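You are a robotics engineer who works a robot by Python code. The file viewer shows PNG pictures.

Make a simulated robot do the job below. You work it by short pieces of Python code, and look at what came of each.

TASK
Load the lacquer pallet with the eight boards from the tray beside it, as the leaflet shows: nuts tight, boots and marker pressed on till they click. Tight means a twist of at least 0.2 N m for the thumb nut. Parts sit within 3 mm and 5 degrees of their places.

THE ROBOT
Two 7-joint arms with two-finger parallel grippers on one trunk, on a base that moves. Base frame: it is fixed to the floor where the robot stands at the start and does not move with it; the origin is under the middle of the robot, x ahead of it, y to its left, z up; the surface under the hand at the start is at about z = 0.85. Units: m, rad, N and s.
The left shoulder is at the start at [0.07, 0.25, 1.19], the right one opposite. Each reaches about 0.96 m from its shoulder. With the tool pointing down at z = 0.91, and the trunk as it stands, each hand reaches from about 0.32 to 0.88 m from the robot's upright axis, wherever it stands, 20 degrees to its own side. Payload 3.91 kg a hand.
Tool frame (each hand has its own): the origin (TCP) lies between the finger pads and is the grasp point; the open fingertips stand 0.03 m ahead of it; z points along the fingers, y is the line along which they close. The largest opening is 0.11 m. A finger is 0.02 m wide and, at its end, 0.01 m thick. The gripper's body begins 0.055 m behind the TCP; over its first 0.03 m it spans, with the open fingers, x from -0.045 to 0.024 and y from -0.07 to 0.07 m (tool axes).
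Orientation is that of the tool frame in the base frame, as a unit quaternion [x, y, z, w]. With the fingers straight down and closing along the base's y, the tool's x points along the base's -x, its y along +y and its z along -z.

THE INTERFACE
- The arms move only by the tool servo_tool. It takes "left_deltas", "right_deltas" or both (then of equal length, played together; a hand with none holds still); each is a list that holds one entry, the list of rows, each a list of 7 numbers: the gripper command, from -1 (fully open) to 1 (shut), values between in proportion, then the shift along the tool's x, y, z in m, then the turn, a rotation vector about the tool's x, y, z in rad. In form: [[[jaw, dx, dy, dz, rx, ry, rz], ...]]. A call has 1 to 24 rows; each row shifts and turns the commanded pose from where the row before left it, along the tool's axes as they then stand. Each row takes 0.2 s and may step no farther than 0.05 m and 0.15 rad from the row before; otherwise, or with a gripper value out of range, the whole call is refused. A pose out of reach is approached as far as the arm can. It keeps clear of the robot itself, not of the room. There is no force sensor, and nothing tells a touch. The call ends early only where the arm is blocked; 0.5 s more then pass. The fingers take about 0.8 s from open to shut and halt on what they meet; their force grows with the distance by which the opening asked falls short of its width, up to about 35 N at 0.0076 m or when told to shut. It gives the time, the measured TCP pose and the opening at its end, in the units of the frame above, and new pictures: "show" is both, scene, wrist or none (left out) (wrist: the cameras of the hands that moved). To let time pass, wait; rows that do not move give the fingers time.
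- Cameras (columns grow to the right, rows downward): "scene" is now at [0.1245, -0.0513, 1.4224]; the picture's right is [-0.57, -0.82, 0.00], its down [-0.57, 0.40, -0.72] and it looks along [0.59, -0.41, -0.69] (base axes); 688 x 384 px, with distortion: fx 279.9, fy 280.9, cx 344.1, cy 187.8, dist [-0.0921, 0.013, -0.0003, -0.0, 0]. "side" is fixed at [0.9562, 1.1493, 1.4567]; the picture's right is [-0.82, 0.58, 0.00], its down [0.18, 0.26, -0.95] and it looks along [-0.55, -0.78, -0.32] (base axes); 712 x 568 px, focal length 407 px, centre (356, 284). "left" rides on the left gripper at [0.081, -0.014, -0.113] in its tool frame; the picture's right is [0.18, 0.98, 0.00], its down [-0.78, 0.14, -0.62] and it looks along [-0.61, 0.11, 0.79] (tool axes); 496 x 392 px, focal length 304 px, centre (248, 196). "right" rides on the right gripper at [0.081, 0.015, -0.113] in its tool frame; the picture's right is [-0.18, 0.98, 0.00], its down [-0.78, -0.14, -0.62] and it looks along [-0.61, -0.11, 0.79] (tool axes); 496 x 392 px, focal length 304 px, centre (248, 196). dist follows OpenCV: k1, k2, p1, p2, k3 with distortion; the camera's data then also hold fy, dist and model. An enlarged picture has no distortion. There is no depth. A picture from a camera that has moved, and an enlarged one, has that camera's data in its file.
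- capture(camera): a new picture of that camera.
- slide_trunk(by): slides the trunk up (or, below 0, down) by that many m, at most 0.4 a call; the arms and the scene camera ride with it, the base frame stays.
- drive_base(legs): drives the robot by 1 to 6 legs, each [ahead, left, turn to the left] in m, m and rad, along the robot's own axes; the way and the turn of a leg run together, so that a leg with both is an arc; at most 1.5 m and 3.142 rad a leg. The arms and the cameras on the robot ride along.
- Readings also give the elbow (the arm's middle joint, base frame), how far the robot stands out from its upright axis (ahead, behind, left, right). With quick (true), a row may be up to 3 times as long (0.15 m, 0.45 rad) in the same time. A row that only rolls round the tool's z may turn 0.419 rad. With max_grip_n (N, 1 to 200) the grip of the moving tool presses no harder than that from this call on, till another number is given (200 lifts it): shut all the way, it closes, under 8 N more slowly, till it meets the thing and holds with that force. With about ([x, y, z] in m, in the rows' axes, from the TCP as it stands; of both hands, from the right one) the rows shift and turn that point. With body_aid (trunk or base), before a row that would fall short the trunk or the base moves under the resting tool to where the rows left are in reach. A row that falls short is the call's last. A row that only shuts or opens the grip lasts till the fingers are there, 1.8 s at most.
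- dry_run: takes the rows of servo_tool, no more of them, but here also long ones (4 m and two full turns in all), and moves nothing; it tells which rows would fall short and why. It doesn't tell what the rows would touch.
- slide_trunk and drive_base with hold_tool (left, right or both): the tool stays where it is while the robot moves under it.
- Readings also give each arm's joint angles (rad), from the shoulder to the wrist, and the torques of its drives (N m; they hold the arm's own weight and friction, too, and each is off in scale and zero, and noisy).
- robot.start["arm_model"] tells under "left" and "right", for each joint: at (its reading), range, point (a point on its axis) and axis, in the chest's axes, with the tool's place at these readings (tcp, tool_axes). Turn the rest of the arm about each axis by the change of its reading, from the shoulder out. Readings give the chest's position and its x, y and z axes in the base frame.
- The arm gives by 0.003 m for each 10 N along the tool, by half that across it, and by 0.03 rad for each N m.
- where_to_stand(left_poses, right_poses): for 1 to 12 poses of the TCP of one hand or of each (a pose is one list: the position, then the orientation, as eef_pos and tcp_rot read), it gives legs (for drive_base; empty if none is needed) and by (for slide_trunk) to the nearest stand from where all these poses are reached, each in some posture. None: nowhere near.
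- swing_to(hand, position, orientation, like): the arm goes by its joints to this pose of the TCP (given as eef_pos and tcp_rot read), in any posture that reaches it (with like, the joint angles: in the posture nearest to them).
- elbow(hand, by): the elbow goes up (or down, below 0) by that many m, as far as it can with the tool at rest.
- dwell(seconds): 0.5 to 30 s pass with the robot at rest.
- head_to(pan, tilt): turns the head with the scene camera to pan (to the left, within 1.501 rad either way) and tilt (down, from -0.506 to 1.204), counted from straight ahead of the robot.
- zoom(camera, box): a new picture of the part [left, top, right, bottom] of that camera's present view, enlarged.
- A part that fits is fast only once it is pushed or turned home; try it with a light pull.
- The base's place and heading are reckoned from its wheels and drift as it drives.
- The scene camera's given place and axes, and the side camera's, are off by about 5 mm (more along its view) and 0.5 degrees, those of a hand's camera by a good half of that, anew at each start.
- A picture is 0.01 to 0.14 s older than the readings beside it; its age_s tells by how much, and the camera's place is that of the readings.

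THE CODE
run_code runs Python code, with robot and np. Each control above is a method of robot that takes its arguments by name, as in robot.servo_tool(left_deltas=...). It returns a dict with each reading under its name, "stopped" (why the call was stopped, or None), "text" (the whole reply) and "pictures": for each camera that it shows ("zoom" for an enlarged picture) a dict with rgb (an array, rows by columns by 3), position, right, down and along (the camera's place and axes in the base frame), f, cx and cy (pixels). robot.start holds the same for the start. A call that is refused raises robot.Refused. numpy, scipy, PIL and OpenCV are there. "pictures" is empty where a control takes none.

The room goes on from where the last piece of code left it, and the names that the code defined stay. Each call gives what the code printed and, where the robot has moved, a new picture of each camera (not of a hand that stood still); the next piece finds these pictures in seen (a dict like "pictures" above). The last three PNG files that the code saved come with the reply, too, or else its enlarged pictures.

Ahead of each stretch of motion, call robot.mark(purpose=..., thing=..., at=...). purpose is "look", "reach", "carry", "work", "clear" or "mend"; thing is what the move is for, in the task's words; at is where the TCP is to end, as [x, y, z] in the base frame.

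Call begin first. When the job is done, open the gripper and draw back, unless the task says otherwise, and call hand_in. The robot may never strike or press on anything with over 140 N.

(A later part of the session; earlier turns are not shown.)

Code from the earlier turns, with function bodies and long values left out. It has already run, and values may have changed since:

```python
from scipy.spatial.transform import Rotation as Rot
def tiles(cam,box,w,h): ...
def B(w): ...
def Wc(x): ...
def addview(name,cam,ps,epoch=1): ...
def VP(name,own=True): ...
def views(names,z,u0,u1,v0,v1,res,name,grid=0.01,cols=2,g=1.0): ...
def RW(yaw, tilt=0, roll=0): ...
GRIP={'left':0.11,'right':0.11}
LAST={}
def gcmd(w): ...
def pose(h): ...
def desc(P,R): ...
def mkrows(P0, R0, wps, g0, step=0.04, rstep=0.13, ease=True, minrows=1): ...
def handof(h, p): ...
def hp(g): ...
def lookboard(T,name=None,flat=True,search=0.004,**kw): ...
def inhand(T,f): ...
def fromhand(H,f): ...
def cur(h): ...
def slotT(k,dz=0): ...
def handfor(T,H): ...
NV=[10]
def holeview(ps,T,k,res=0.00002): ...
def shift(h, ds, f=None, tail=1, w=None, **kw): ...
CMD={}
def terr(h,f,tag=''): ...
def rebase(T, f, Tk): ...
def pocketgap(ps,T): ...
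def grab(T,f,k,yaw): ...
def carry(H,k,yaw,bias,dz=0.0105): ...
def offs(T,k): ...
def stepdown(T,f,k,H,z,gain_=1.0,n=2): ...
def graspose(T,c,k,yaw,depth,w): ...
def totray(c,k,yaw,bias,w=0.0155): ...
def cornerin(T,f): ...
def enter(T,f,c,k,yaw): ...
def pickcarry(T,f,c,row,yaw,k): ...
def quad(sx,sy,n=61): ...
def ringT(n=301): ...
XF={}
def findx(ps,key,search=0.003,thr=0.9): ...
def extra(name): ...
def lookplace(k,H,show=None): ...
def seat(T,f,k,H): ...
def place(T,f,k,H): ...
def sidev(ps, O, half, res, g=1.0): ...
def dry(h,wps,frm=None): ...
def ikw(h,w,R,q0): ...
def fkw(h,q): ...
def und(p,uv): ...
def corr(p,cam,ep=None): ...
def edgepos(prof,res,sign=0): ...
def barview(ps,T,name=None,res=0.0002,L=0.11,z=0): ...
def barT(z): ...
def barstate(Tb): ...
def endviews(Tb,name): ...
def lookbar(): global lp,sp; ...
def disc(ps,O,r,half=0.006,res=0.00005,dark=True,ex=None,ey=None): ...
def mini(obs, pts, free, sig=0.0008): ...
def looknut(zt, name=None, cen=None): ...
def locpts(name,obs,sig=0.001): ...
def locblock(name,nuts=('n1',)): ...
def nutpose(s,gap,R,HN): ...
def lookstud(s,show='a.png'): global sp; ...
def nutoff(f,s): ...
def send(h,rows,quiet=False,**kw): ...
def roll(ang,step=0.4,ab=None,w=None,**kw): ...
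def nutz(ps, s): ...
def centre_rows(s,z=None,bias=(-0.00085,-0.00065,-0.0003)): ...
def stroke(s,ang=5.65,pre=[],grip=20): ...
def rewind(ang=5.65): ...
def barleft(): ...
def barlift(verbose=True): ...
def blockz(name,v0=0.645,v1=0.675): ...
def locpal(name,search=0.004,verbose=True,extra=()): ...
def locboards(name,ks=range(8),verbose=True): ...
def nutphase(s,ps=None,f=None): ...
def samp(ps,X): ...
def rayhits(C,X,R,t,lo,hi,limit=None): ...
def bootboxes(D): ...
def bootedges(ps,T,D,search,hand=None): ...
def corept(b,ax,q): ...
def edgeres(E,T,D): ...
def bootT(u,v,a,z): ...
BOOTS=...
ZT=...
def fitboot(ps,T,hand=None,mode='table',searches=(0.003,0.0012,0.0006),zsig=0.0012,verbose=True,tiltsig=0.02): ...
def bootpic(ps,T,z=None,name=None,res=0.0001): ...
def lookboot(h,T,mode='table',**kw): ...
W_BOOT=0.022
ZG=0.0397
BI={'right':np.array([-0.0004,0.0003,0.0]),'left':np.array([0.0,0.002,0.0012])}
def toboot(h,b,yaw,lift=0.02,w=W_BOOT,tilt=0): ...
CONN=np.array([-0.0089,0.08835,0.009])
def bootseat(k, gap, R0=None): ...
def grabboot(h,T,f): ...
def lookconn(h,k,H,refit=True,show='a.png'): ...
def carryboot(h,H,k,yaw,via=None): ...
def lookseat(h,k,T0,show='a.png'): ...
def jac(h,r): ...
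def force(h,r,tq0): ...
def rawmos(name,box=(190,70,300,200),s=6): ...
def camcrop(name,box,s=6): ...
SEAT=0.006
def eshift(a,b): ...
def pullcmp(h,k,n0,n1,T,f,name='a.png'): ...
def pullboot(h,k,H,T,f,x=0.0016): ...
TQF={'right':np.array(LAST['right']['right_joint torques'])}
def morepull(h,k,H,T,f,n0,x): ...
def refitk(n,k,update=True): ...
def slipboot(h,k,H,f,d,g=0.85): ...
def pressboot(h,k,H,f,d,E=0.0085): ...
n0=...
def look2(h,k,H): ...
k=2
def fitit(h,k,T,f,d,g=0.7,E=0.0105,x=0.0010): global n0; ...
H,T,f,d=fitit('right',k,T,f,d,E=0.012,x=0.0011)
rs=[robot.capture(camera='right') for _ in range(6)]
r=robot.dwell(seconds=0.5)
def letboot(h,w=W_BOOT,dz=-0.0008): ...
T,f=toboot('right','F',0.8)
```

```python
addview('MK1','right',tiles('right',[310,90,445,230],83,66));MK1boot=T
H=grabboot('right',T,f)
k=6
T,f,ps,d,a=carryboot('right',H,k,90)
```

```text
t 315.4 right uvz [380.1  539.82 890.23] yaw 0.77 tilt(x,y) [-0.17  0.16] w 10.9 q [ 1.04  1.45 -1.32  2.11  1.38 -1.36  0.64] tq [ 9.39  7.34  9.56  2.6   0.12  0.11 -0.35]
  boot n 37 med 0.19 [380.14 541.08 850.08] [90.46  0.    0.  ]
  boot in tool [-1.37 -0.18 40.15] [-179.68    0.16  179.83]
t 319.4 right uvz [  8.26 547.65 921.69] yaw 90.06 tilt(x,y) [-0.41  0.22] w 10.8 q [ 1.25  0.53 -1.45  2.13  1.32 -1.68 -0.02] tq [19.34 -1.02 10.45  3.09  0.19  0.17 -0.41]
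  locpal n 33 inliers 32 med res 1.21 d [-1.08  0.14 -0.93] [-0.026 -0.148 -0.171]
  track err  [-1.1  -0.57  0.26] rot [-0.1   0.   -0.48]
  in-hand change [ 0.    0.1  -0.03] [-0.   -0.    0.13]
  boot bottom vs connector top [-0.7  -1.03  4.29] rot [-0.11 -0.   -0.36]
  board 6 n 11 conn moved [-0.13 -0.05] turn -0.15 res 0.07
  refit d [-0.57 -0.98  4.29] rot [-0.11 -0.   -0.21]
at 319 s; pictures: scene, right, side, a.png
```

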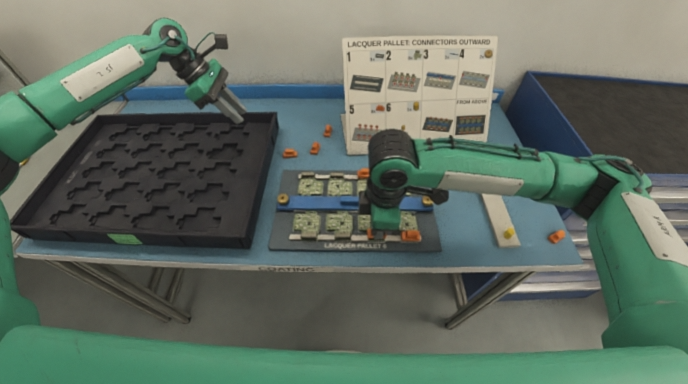

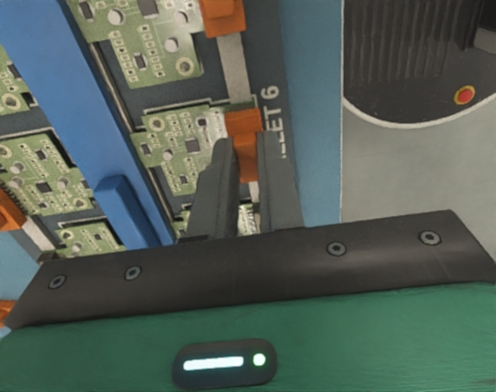

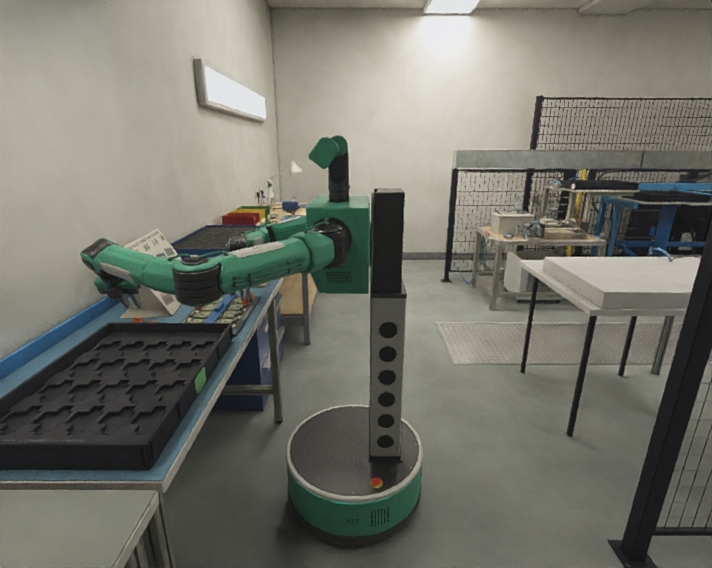

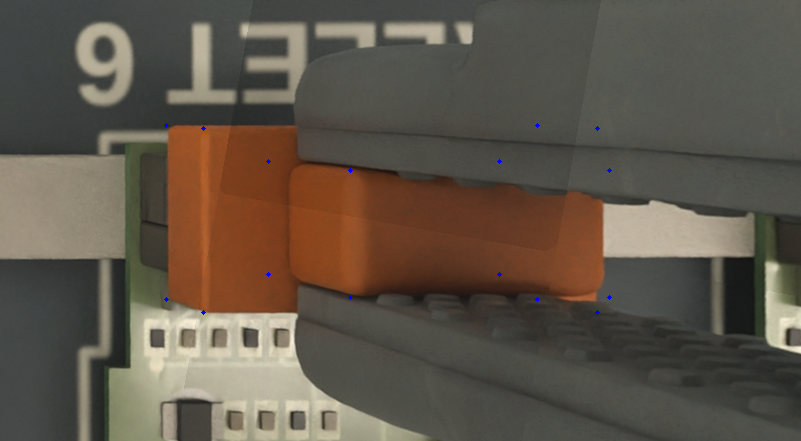

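```python
CONN=np.array(CONN)+[0,0.00023,0]
d=Wc(T[1]-bootseat(k,0,T[0])[1]);H=inhand(T,f)
T,f,ps,d,a=slipboot('right',k,H,f,d,0.8)
LOG=[('V%d'%NV[0],d.copy(),Wc(f[0]-CMD['right'][0]),None)]
if d[2]<-0.0012:
    robot.mark(purpose="work",thing="press boot onto its connector till it clicks",at=list(f[0]-[0,0,d[2]+SEAT]))
    for i in range(6):
        r=shift('right',[[0,0,-0.001]],f=CMD['right'],tail=1,quiet=True);F=force('right',r,TQF['right'])
        import io,contextlib
        with contextlib.redirect_stdout(io.StringIO()): T,f,ps,d,a=lookconn('right',k,H,show=None)
        e=Wc(f[0]-CMD['right'][0]);LOG.append(('V%d'%NV[0],d.copy(),e,F));print('d',(d*1000).round(2),'e',(e*1000).round(2),'rot',a.round(2),'F',F.round(1))
        if d[2]<-0.0055 and e[2]>0.002: break
for a_,b_ in zip(LOG[:-1],LOG[1:]): pullcmp('right',k,a_[0],b_[0],T,handof('right',VP(a_[0])[0]))
```

```text
t 320.5 right uvz [  8.37 547.44 914.79] yaw 90.07 tilt(x,y) [-0.43  0.15] w 10.8 q [ 1.24  0.53 -1.46  2.13  1.3  -1.68 -0.02] tq [18.36 -1.05  9.29  2.72  0.35 -0.09 -0.35]
  F [-0.9  0.7  2.6]
  locpal n 29 inliers 28 med res 1.04 d [-0.26  0.54 -1.04] [-0.026 -0.236 -0.145]
  track err  [-0.73 -0.88  0.41] rot [-0.04  0.12 -0.45]
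  in-hand change [ 0.05  0.03 -0.11] [-0.03 -0.01  0.12]
  boot bottom vs connector top [ 0.22 -0.45 -2.53] rot [-0.08  0.11 -0.06]
d [ 0.25 -0.44 -4.46] e [-0.79 -0.87 -0.51] rot [-0.12 -0.01 -0.13] F [-1.8  0.2  2.2]
d [ 0.29 -0.4  -5.24] e [-0.7  -0.8  -0.32] rot [-0.16  0.06 -0.19] F [-1.4  0.2  3. ]
d [ 0.23 -0.32 -5.62] e [-0.65 -0.69  0.29] rot [-0.19  0.22 -0.15] F [-2.1  0.7  2.5]
d [-0.01 -0.14 -6.23] e [-0.86 -0.53  0.66] rot [-0.15  0.26 -0.15] F [-2.   2.4  2.9]
d [-0.   -0.15 -6.23] e [-0.85 -0.56  1.66] rot [-0.11  0.27 -0.14] F [-1.8  2.9  4.9]
d [-0.01 -0.14 -6.26] e [-0.85 -0.57  2.64] rot [-0.09  0.28 -0.19] F [-1.6  2.6  8. ]
   board shift mm [-0.85  0.42] q 0.93
   boot shift mm [-0.02  0.02] q 0.92
   pallet shift mm [-0.06  0.19] q 0.96
   board shift mm [-0.38  0.15] q 0.95
   boot shift mm [-0.02 -0.  ] q 0.93
   pallet shift mm [-0.02  0.06] q 0.98
   board shift mm [-0.09  0.03] q 0.97
   boot shift mm [ 0.01 -0.01] q 0.92
   pallet shift mm [ 0.   -0.03] q 0.98
   board shift mm [-0.02 -0.08] q 0.96
   boot shift mm [-0.   -0.02] q 0.98
   pallet shift mm [ 0.01 -0.14] q 0.99
   board shift mm [ 0.01 -0.  ] q 0.99
   boot shift mm [-0. -0.] q 0.98
   pallet shift mm [0.01 0.  ] q 0.99
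   board shift mm [-0.01 -0.01] q 1.00
   boot shift mm [-0. -0.] q 0.98
   pallet shift mm [0.   0.01] q 0.99
at 324 s; pictures: scene, right, side, a.png
```

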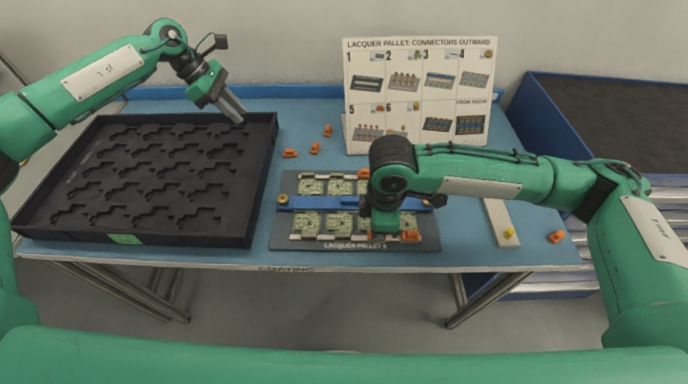

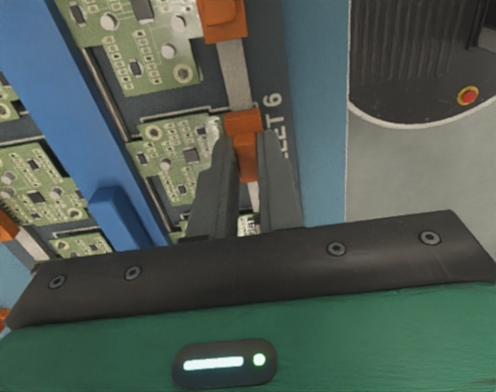

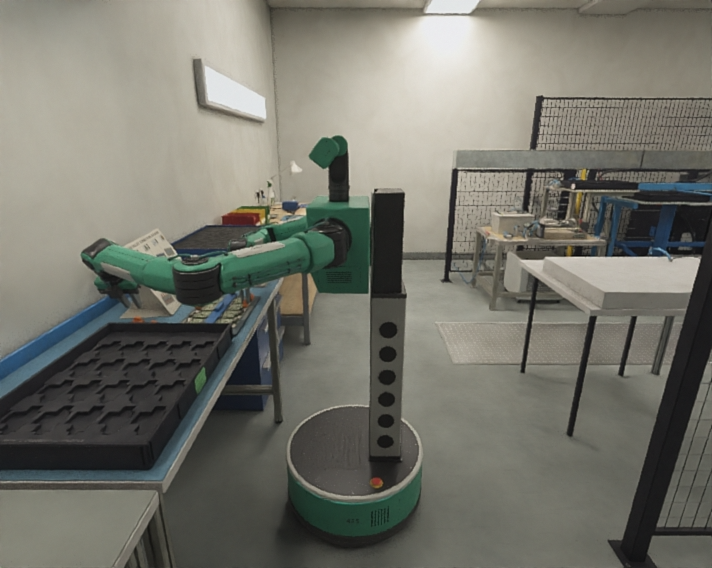

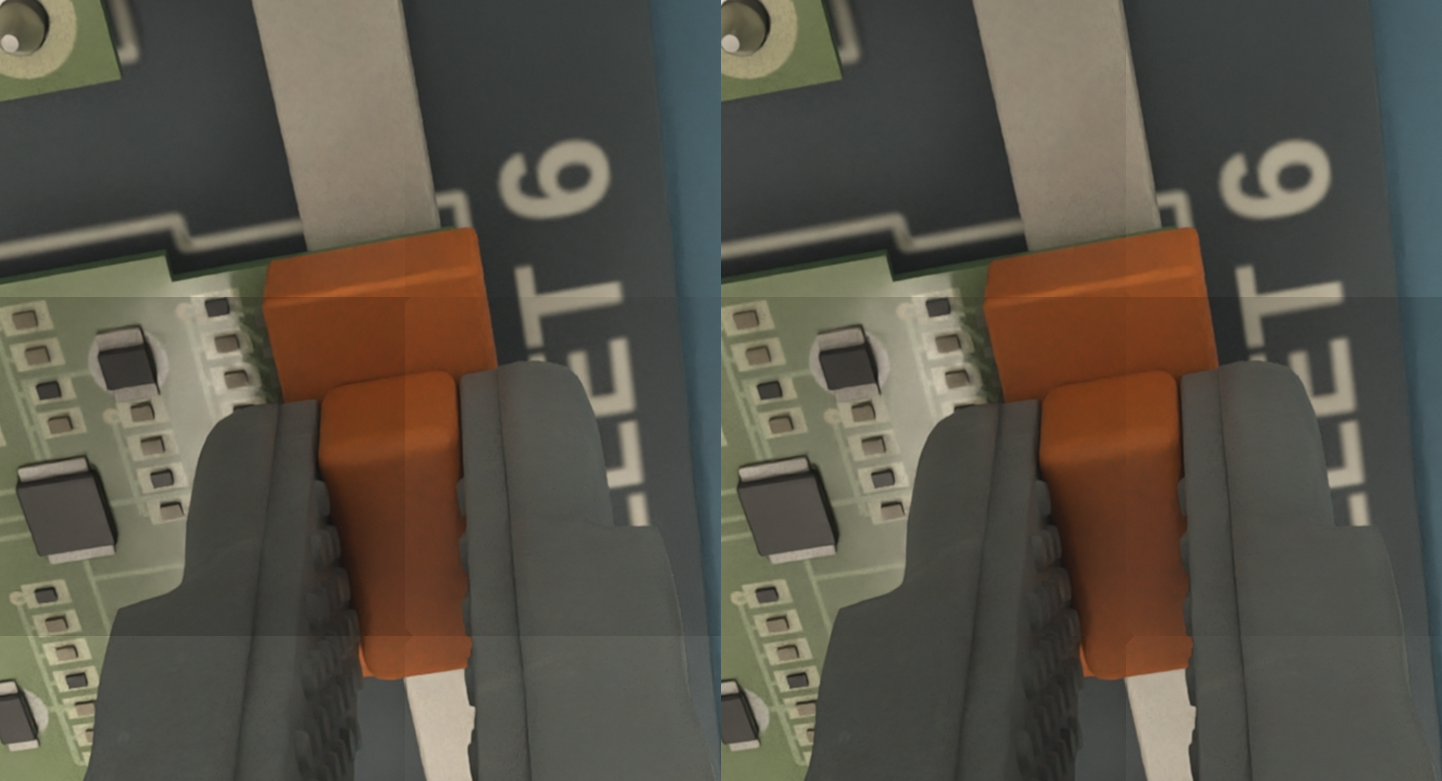

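```python
T,f,ps,d,a=pressboot('right',k,H,f,d*[1,1,0]+[0,0,-SEAT],E=0.0075)
n0='V%d'%NV[0]
o=pullboot('right',k,H,T,f,x=0.0012)
```

```text
t 324.3 right uvz [  8.67 547.29 909.46] yaw 90.00 tilt(x,y) [-0.14  0.07] w 10.8 q [ 1.23  0.53 -1.46  2.12  1.29 -1.66 -0.03] tq [12.15  0.22  2.86  0.99  0.52 -0.27 -0.4 ]
  F [-1.9  1.5 20.4]
  locpal n 28 inliers 26 med res 1.65 d [-0.75  0.93  0.48] [ 0.016 -0.185 -0.176]
  track err  [-0.92 -0.72  7.46] rot [ 0.18  0.2  -0.55]
  in-hand change [ 0.06  0.07 -0.18] [-0.05 -0.02  0.06]
  boot bottom vs connector top [-0.01 -0.18 -6.27] rot [ 0.13  0.18 -0.21]
t 325.4 right uvz [  7.83 548.18 910.86] yaw 90.00 tilt(x,y) [-0.35  0.04] w 10.8 q [ 1.24  0.53 -1.47  2.13  1.29 -1.66 -0.02] tq [18.88 -0.45  9.81  4.71  0.72 -0.29 -0.34]
  F [-2.5  3.5 -1.4]
  locpal n 28 inliers 27 med res 1.49 d [ 0.18  0.19 -0.79] [ 0.003 -0.205 -0.149]
  track err  [-0.84 -0.57 -1.06] rot [-0.01  0.24 -0.53]
  in-hand change [ 0.06  0.08 -0.17] [-0.05 -0.02  0.12]
  boot bottom vs connector top [ 0.04 -0.16 -6.14] rot [-0.06  0.22 -0.13]
   board shift mm [-0.    0.01] q 0.99
   boot shift mm [0. 0.] q 0.96
   pallet shift mm [-0.  0.] q 0.99
at 325 s; pictures: scene, side, a.png
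```

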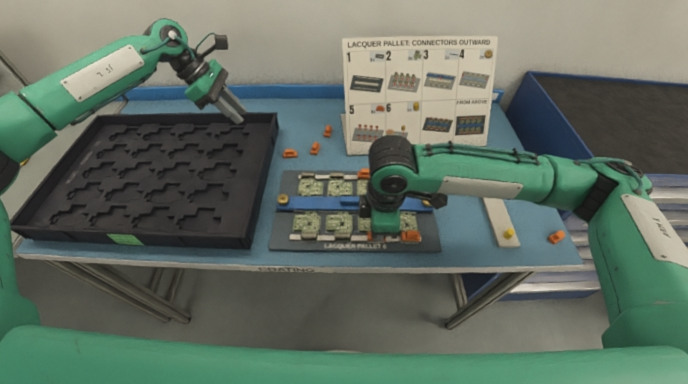

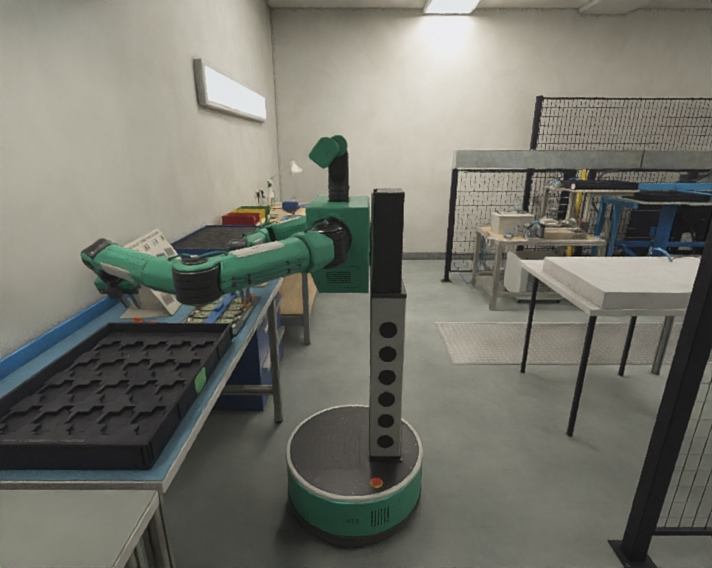

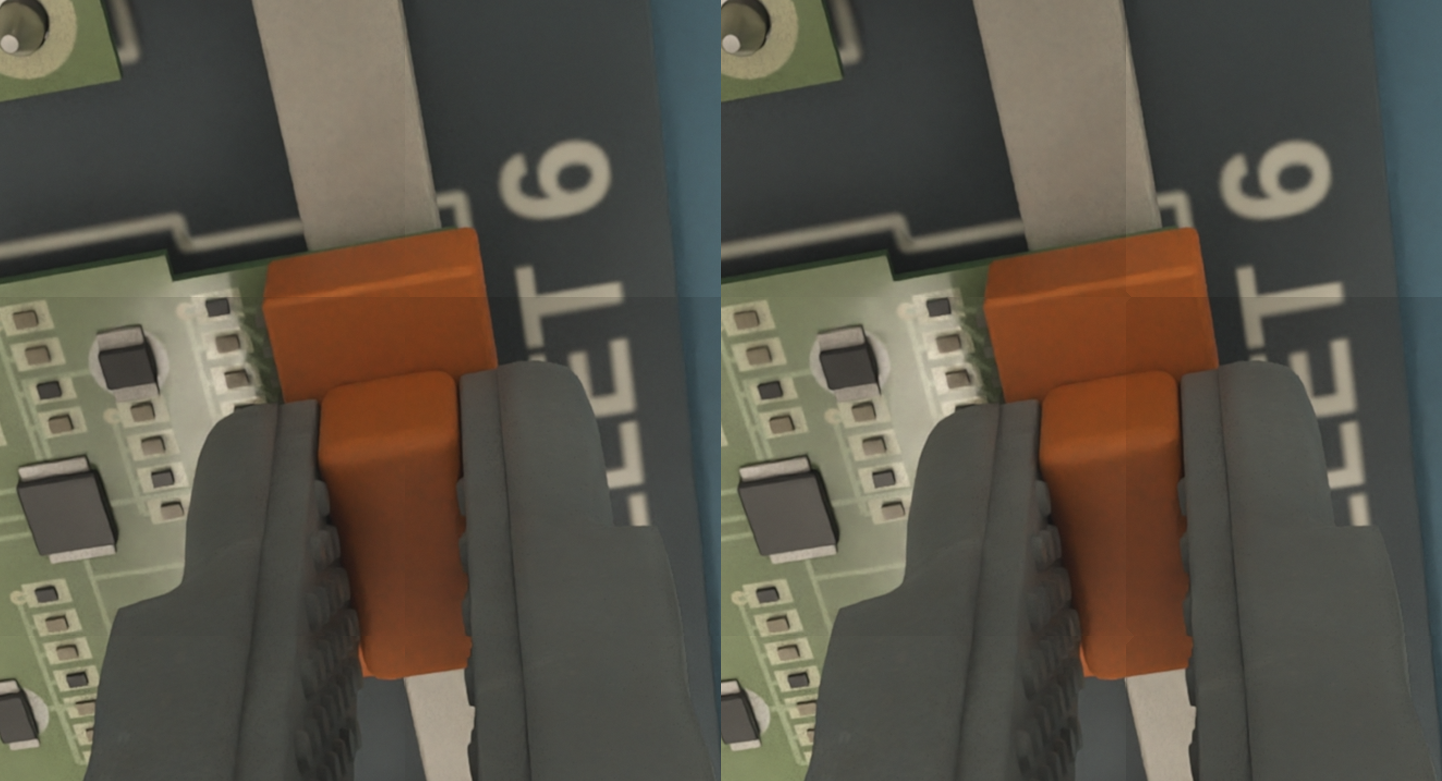

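```python
letboot('right')
T,f=toboot('right','G',115.4)
```

```text
opened 0.0221
t 330.1 right uvz [442.27 552.23 891.81] yaw 115.44 tilt(x,y) [-0.22 -0.05] w 22.1 q [ 1.12  1.5  -1.38  1.98  1.44 -1.34 -1.55] tq [ 8.95  6.91 10.89  1.63 -0.03 -0.02 -0.37]
  boot n 77 med 0.19 [442.65 555.02 849.17] [25.54 -0.   -0.  ]
  boot in tool [ 1.58 -2.51 42.63] [  -0.1     0.05 -179.78]
at 330 s; pictures: scene, right, side, a.png
```

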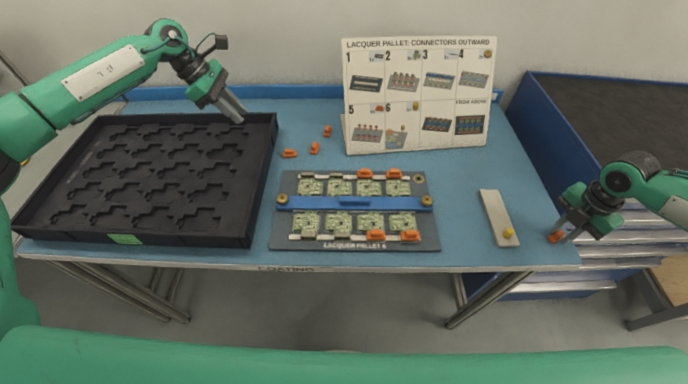

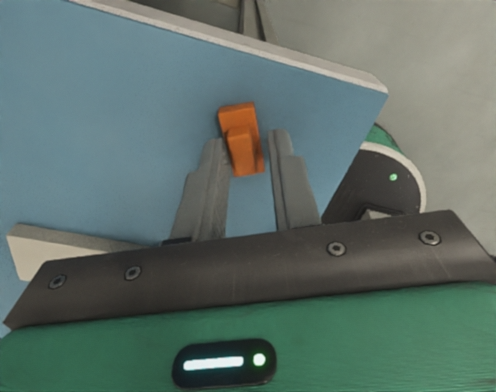

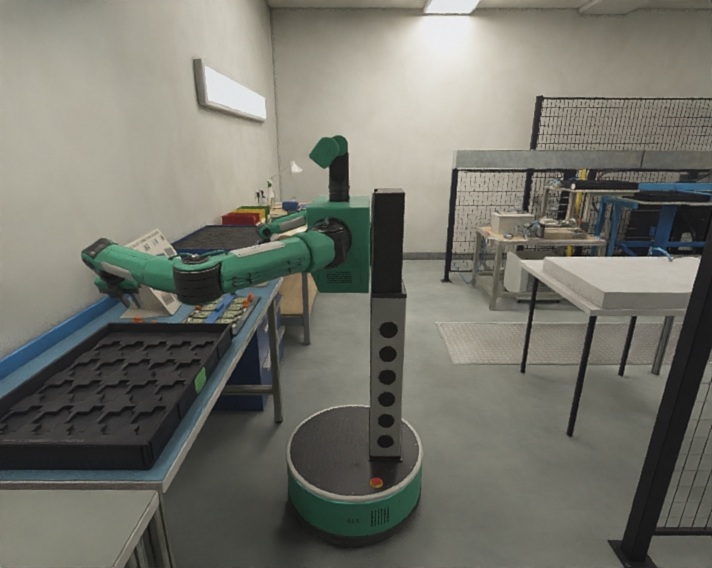

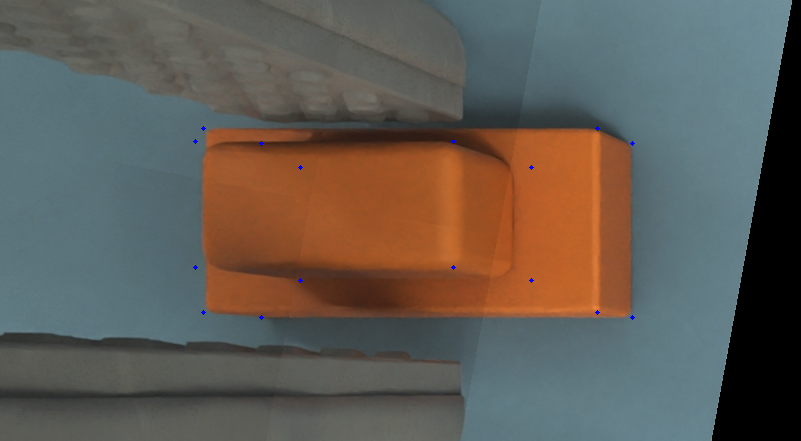

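```python
H=grabboot('right',T,f)
k=5
T,f,ps,d,a=carryboot('right',H,k,90)
```

```text
t 330.8 right uvz [441.19 555.13 891.33] yaw 115.45 tilt(x,y) [-0.17 -0.12] w 10.5 q [ 1.12  1.5  -1.38  1.96  1.44 -1.34 -1.55] tq [ 8.95  7.68 10.41  1.65  0.07  0.15 -0.38]
  boot n 41 med 0.23 [441.39 555.09 850.67] [25.52 -0.   -0.  ]
  boot in tool [ 0.25 -0.01 40.66] [  -0.07    0.12 -179.83]
t 335.0 right uvz [-67.03 545.73 921.05] yaw 90.15 tilt(x,y) [-0.36 -0.31] w 10.5 q [ 1.25  0.33 -1.47  2.02  1.3  -1.69  0.07] tq [19.83 -2.13 10.16  3.56  0.08  0.17 -0.41]
  locpal n 33 inliers 32 med res 1.00 d [-1.58  0.21  0.06] [-0.191  0.003 -0.116]
  track err  [-1.44 -2.53 -0.23] rot [-0.08  0.03  0.07]
  in-hand change [ 0.06  0.02 -0.05] [-0.02 -0.01 -0.11]
  boot bottom vs connector top [-1.   -2.9   3.82] rot [-0.1   0.02 -0.04]
  board 5 n 12 conn moved [0.08 0.06] turn 0.11 res 0.04
  refit d [-1.08 -2.95  3.82] rot [-0.1   0.02 -0.14]
at 335 s; pictures: scene, right, side, a.png
```

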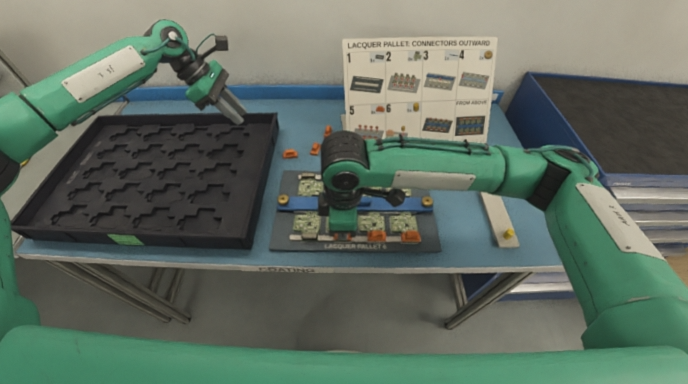

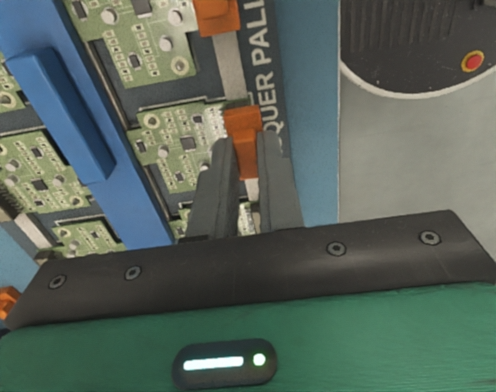

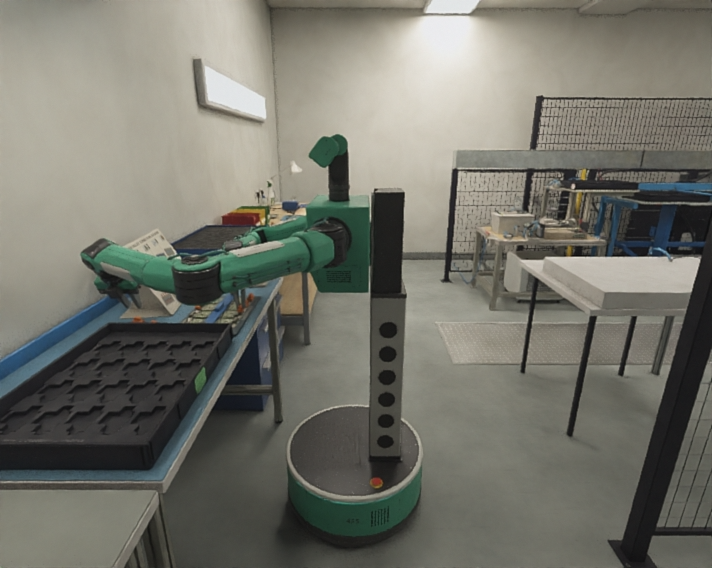

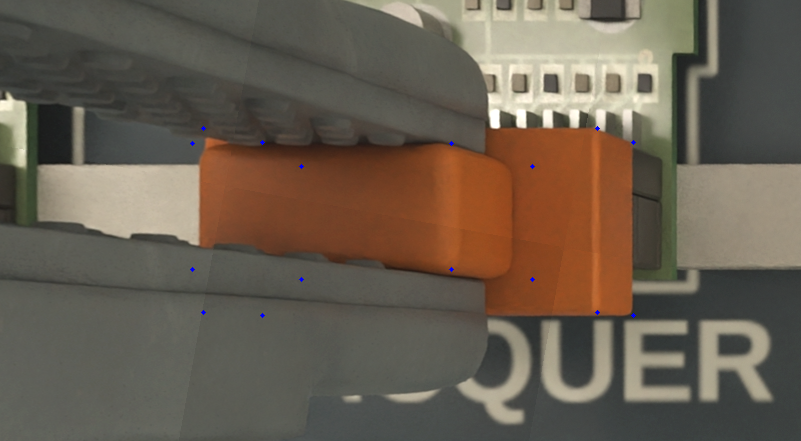

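```python
def centre(h,k,H,d,g=0.85,z=0.002):
    shift(h,[[-g*d[0],-g*d[1],min(0,z-d[2])]],f=CMD[h],tail=1);return look2(h,k,H)
H=inhand(T,f)
T,f,ps,d,a=centre('right',k,H,d)
if np.hypot(*d[:2])<0.0012: H,T,f,d=fitit('right',k,T,f,d,E=0.0075,x=0.0011)
```

```text
t 335.7 right uvz [-65.73 549.13 920.34] yaw 90.07 tilt(x,y) [-0.49 -0.39] w 10.5 q [ 1.25  0.34 -1.47  2.01  1.3  -1.69  0.05] tq [20.52 -2.03 10.32  3.01  0.17  0.12 -0.4 ]
  locpal n 32 inliers 31 med res 0.92 d [-1.12  0.53 -0.37] [-0.214 -0.018 -0.008]
  track err  [-0.62 -1.41  0.45] rot [-0.18  0.1   0.11]
  in-hand change [-0.1  -0.07  0.26] [ 0.04  0.01 -0.02]
  boot bottom vs connector top [0.52 0.67 2.42] rot [-0.16  0.1  -0.13]
  board 5 n 11 conn moved [-0.04  0.03] turn -0.02 res 0.04
  refit d [0.55 0.64 2.42] rot [-0.16  0.1  -0.12]
t 336.6 right uvz [-66.91 548.84 915.22] yaw 90.04 tilt(x,y) [-0.55 -0.39] w 10.5 q [ 1.24  0.33 -1.47  2.01  1.29 -1.68  0.05] tq [20.15 -1.8   9.94  2.54 -0.3   0.18 -0.38]
  F [ 0.6 -1.8  2.1]
  locpal n 31 inliers 29 med res 0.95 d [-0.23  0.69 -0.25] [-0.095 -0.008  0.008]
  track err  [-0.71 -1.26  0.78] rot [-0.31  0.19  0.09]
  in-hand change [ 0.02  0.04 -0.08] [-0.03 -0.01  0.08]
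  boot bottom vs connector top [ 0.02  0.2  -2.39] rot [-0.33  0.18 -0.05]
t 337.7 right uvz [-65.86 548.32 910.77] yaw 90.08 tilt(x,y) [-0.23 -0.3 ] w 10.5 q [ 1.24  0.33 -1.48  2.    1.28 -1.68  0.05] tq [13.56 -1.2   3.91  0.09 -0.31  0.42 -0.44]
  F [ 2.3 -2.2 20.7]
  locpal n 29 inliers 27 med res 1.07 d [-1.29  0.77  0.42] [-0.031  0.011 -0.019]
  track err  [-0.79 -1.76  7.8 ] rot [-0.05  0.14  0.1 ]
  in-hand change [ 0.07  0.04 -0.18] [-0.05 -0.02 -0.04]
  boot bottom vs connector top [ 0.03 -0.11 -6.02] rot [-0.08  0.12 -0.16]
t 338.8 right uvz [-65.83 548.37 912.41] yaw 90.16 tilt(x,y) [-0.49 -0.23] w 10.5 q [ 1.24  0.33 -1.48  2.01  1.28 -1.68  0.05] tq [21.31 -1.18 10.87  1.87 -0.63  0.1  -0.38]
  F [ 0.2 -3.8  0.5]
  locpal n 29 inliers 27 med res 0.89 d [-1.86  0.34 -0.84] [-0.274 -0.007 -0.1  ]
  track err  [-0.95 -1.73 -0.33] rot [-0.15 -0.12  0.1 ]
  in-hand change [ 0.07  0.04 -0.18] [-0.05 -0.02 -0.06]
  boot bottom vs connector top [ 0.05 -0.15 -5.87] rot [-0.18 -0.13 -0.19]
   board shift mm [-0.01 -0.  ] q 0.98
   boot shift mm [ 0.01 -0.01] q 0.93
   pallet shift mm [ 0.01 -0.03] q 0.98
  free err 0.62
at 339 s; pictures: scene, right, side, a.png
```

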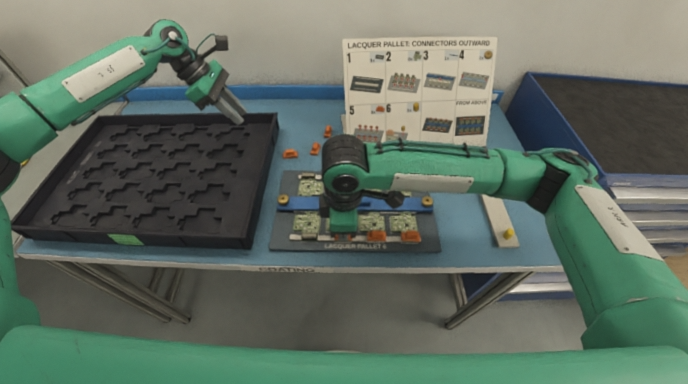

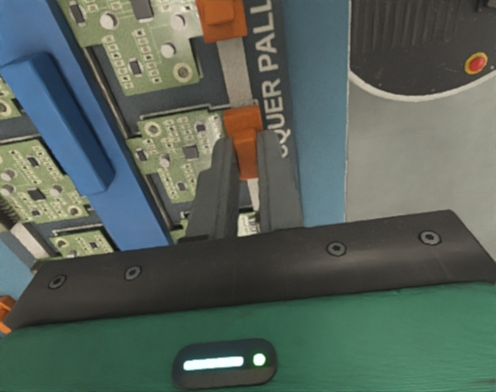

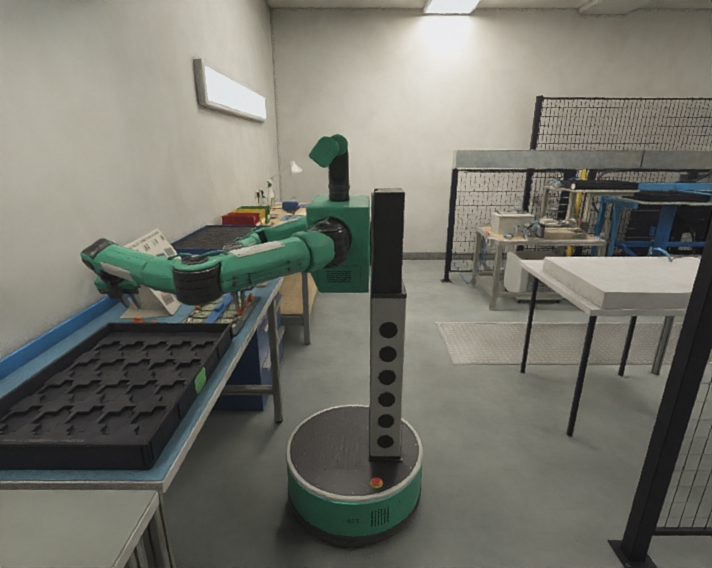

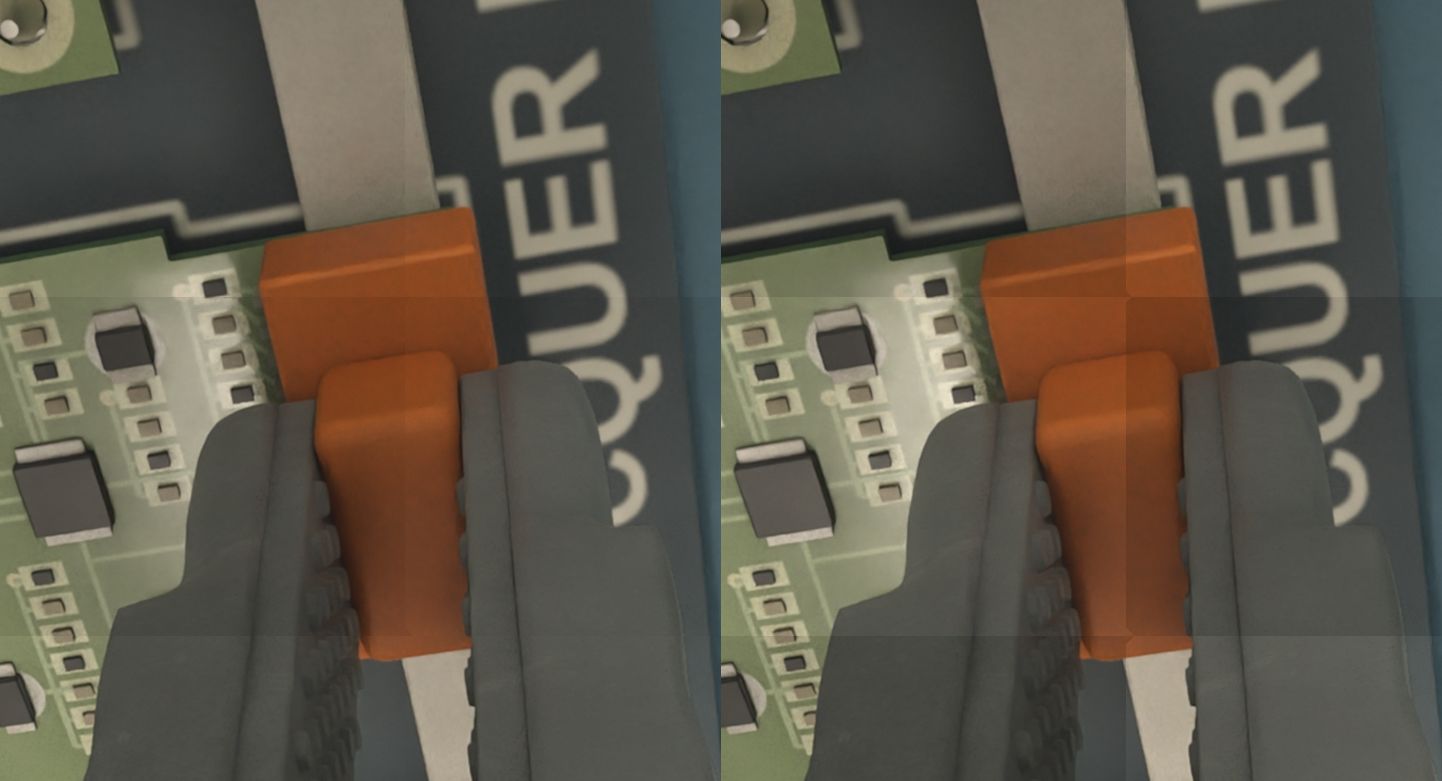

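```python
print(XF.keys())
addview('SM','scene',tiles('scene',[470,180,540,255],114,64))
views(['MK1','SM','S1'],0.884,0.285,0.335,0.535,0.585,0.0001,'a.png')
```

```text
dict_keys([('rail', -1, 0.02), ('rail', -1, -0.02), ('rail', -1, 0.0945), ('rail', -1, 0.0825), ('rail', -1, -0.0945), ('rail', -1, -0.0825), ('rail', 1, 0.02), ('rail', 1, -0.02), ('rail', 1, 0.0945), ('rail', 1, 0.0825), ('rail', 1, -0.0945), ('rail', 1, -0.0825), 'ring'])
at 339 s; pictures: a.png
```

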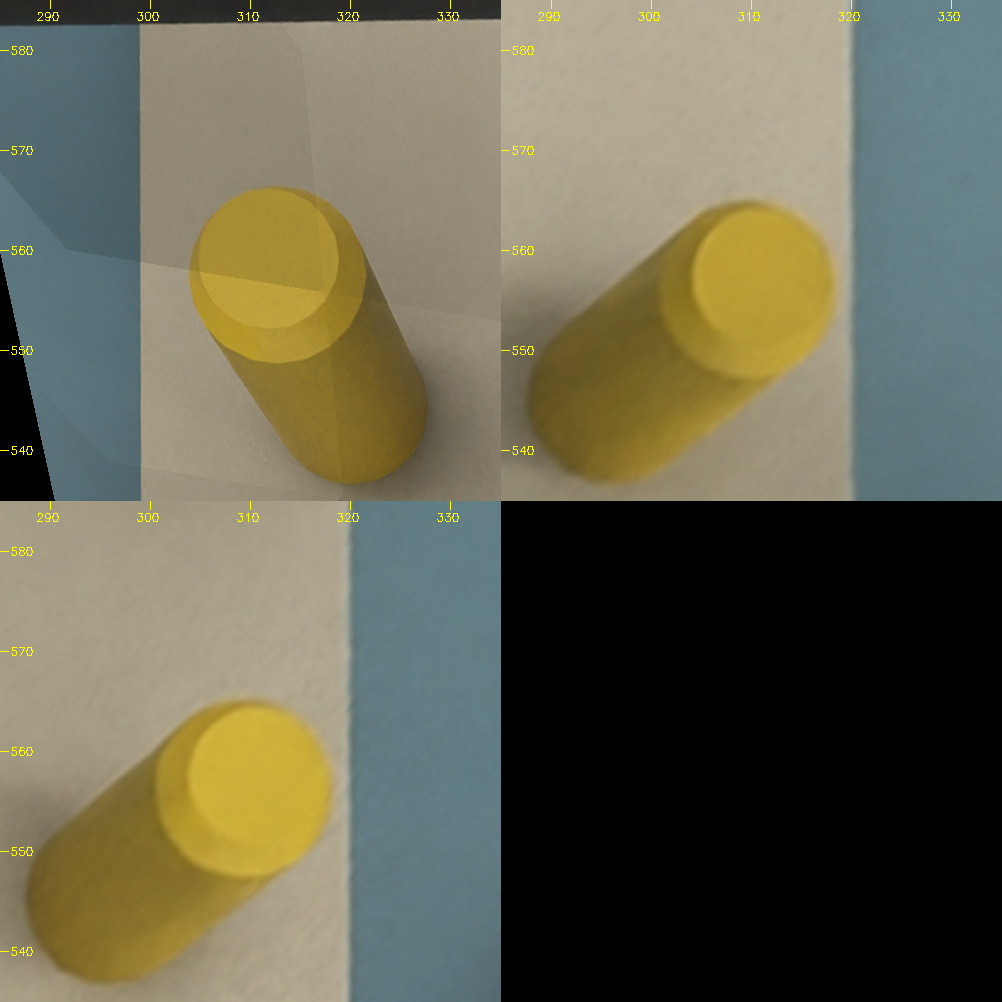

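```python
def send2(rl,rr,**kw):
    n=max(len(rl),len(rr));rl=rl+[[rl[-1][0],0,0,0,0,0,0]]*(n-len(rl));rr=rr+[[rr[-1][0],0,0,0,0,0,0]]*(n-len(rr))
    for i in range(0,n,24):
        r=robot.servo_tool(left_deltas=[rl[i:i+24]],right_deltas=[rr[i:i+24]],**kw)
        for h,rows in(('left',rl),('right',rr)):
            for w in rows[i:i+24]:
                CMD[h][0]=CMD[h][0]+CMD[h][1]@np.array(w[1:4]);CMD[h][1]=CMD[h][1]@Rot.from_rotvec(w[4:]).as_matrix()
        if r['stopped']: print('STOPPED',r['stopped'],r['text'][:400]);break
    for h in('left','right'):
        LAST[h]=r;print('t %.1f'%r['time'],h,desc(*pose(h)),'w %.1f'%(r[h+'_grip_width']*1000),'q',np.round(r[h+'_joint angles'],2))
    return r
MK=np.array([0.3113,0.558,0.8612])
P,R=CMD['right'];P0=Wc(P);pe=MK+[0,0,0.040]-BI['right'];Re=RW(90);WM=0.034
wr=[(P0+[0,0,0.02],R,W_BOOT),(P0+[0.03,0,0.036],Re,0.026),(np.r_[pe[:2]-[0.035,0],0.944],Re,WM),(pe+[0,0,0.022],Re,WM),(pe+[0,0,0.007],Re,WM),(pe,Re,WM)]
u,v,a_=BOOTS['A'];Pl,Rl=CMD['left'];pl=np.array([u,v,ZT+ZG+0.004])-BI['left'];RA=RW(a_+90)
wl=[(np.r_[Wc(Pl)[:2]*0.35+pl[:2]*0.65,0.975],RW(96,10),W_BOOT),(pl+[0,0,0.03],RA,W_BOOT),(pl+[0,0,0.008],RA,W_BOOT),(pl,RA,W_BOOT)]
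rr=mkrows(P,R,wr,W_BOOT);rl=mkrows(Pl,Rl,wl,GRIP['left'],minrows=len(rr)-2)
print(len(rr),len(rl),Wc(Pl),desc(*pose('left')),BI,ZG)
print(robot.dry_run(left_deltas=[rl],right_deltas=[rr])['text'] if len(rl)==len(rr) else (robot.dry_run(left_deltas=[rl])['text'],robot.dry_run(right_deltas=[rr])['text']))
```

```text
13 11 [-0.33  0.8   1.02] uvz [-330.89  801.41 1020.33] yaw 90.09 tilt(x,y) [ 0.14 30.31] {'right': array([-0.0004,  0.0003,  0.    ]), 'left': array([0.    , 0.002 , 0.0012])} 0.0397
('every row is in reach', 'every row is in reach')
at 339 s; pictures: scene, side
```

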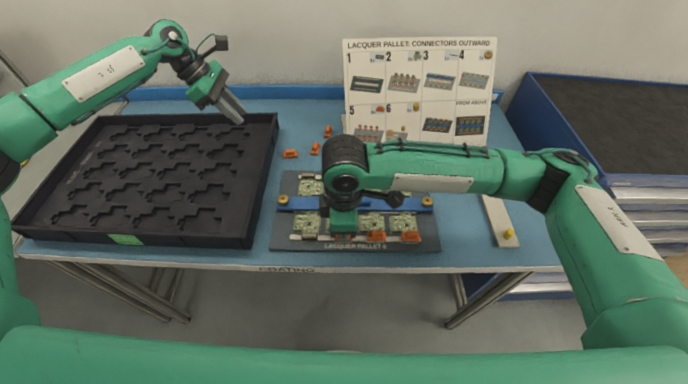

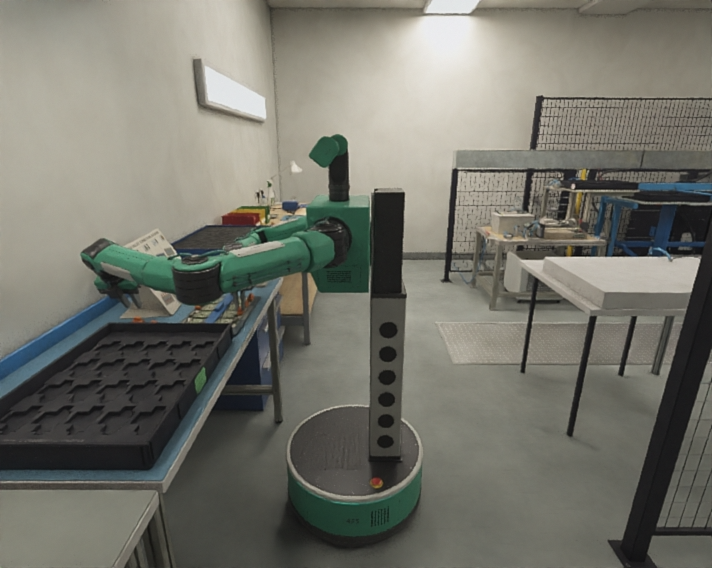

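```python
letboot('right')
P,R=CMD['right'];rr=mkrows(P,R,wr,W_BOOT)
robot.mark(purpose="reach",thing="next boot (left hand), while the right hand goes on to the marker",at=list(B(pl-[0,0,0.004])))
GRIP['left']=W_BOOT;GRIP['right']=WM
r=send2(rl+[[rl[-1][0],0,0,0,0,0,0]],rr+[[rr[-1][0],0,0,0,0,0,0]])
u,v,a_=BOOTS['A'];T,f,ps=lookboot('left',bootT(u,v,a_,ZT));bootpic(ps,T,name='a.png')
```

```text
opened 0.0218
t 343.5 left uvz [-219.9   814.74  892.66] yaw 97.81 tilt(x,y) [0.13 0.36] w 23.0 q [ 1.5   0.5  -1.74  1.33 -1.58  1.36 -0.58]
t 343.5 right uvz [310.66 554.93 901.16] yaw 90.22 tilt(x,y) [-0.09  0.22] w 33.2 q [ 1.13  1.3  -1.37  2.16  1.35 -1.45 -0.74]
  boot n 101 med 0.12 [-220.92  815.22  848.5 ] [ 7.96 -0.   -0.  ]
  boot in tool [-1.22 -0.51 44.15] [ -0.15  -0.36 179.87]
at 343 s; pictures: scene, right, left, side, a.png
```

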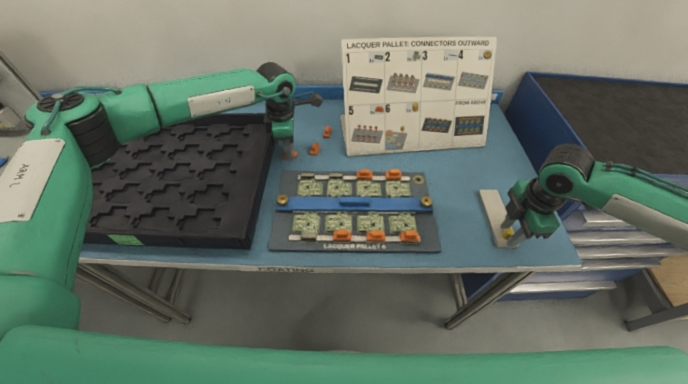

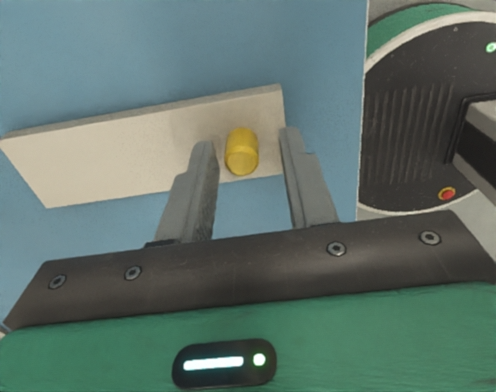

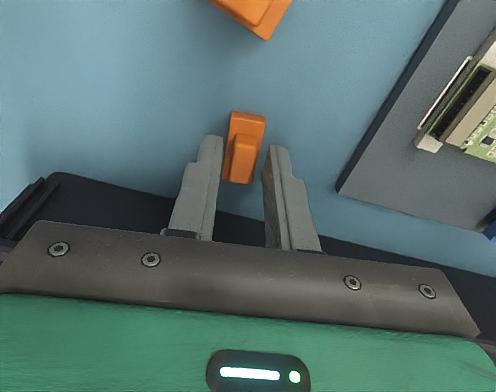

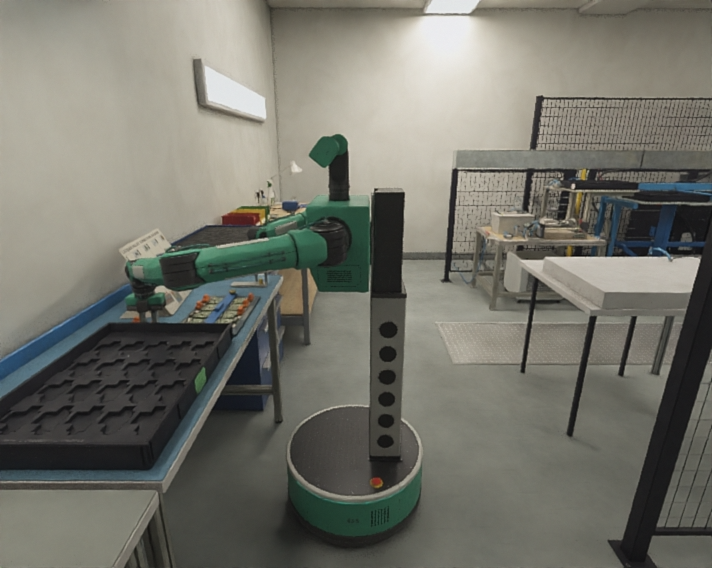

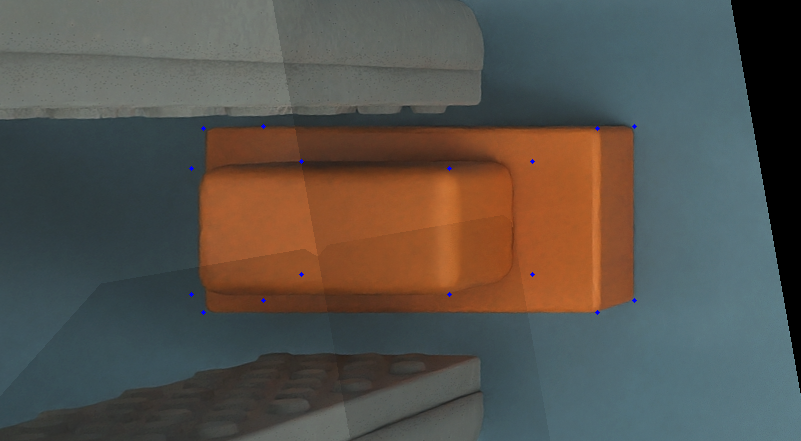

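```python
ENDGRIP=False
H=grabboot('left',T,f)
k=0
T,f,ps,d,a=carryboot('left',H,k,90)
```

```text
t 344.2 left uvz [-220.34  815.    888.66] yaw 97.83 tilt(x,y) [0.13 0.36] w 10.8 q [ 1.5   0.5  -1.74  1.32 -1.59  1.35 -0.58] tq [26.61 -0.19  9.28 -1.31  0.   -0.1  -0.26]
  boot n 39 med 0.15 [-220.41  815.09  848.85] [ 8.13 -0.    0.  ]
  boot in tool [-0.31 -0.02 39.81] [ -0.3   -0.36 179.88]
t 346.6 left uvz [-159.38  724.34  919.41] yaw 90.19 tilt(x,y) [0.07 0.55] w 10.8 q [ 1.54  0.51 -1.74  1.64 -1.61  1.38 -0.41] tq [24.88 -0.54  9.75 -1.07 -0.05 -0.18 -0.29]
  locpal n 32 inliers 30 med res 0.70 d [0.22 0.8  0.74] [0.043 0.03  0.137]
  track err  [0.19 1.65 1.11] rot [-0.1  -0.17  0.31]
  in-hand change [ 0.04 -0.04 -0.05] [ 0.02 -0.01 -0.13]
  boot bottom vs connector top [ 0.35 -0.38  3.95] rot [-0.08 -0.18  0.18]
  board 0 n 13 conn moved [ 0.01 -0.02] turn -0.01 res 0.03
  refit d [ 0.34 -0.36  3.95] rot [-0.08 -0.18  0.19]
at 347 s; pictures: scene, left, side, a.png
```

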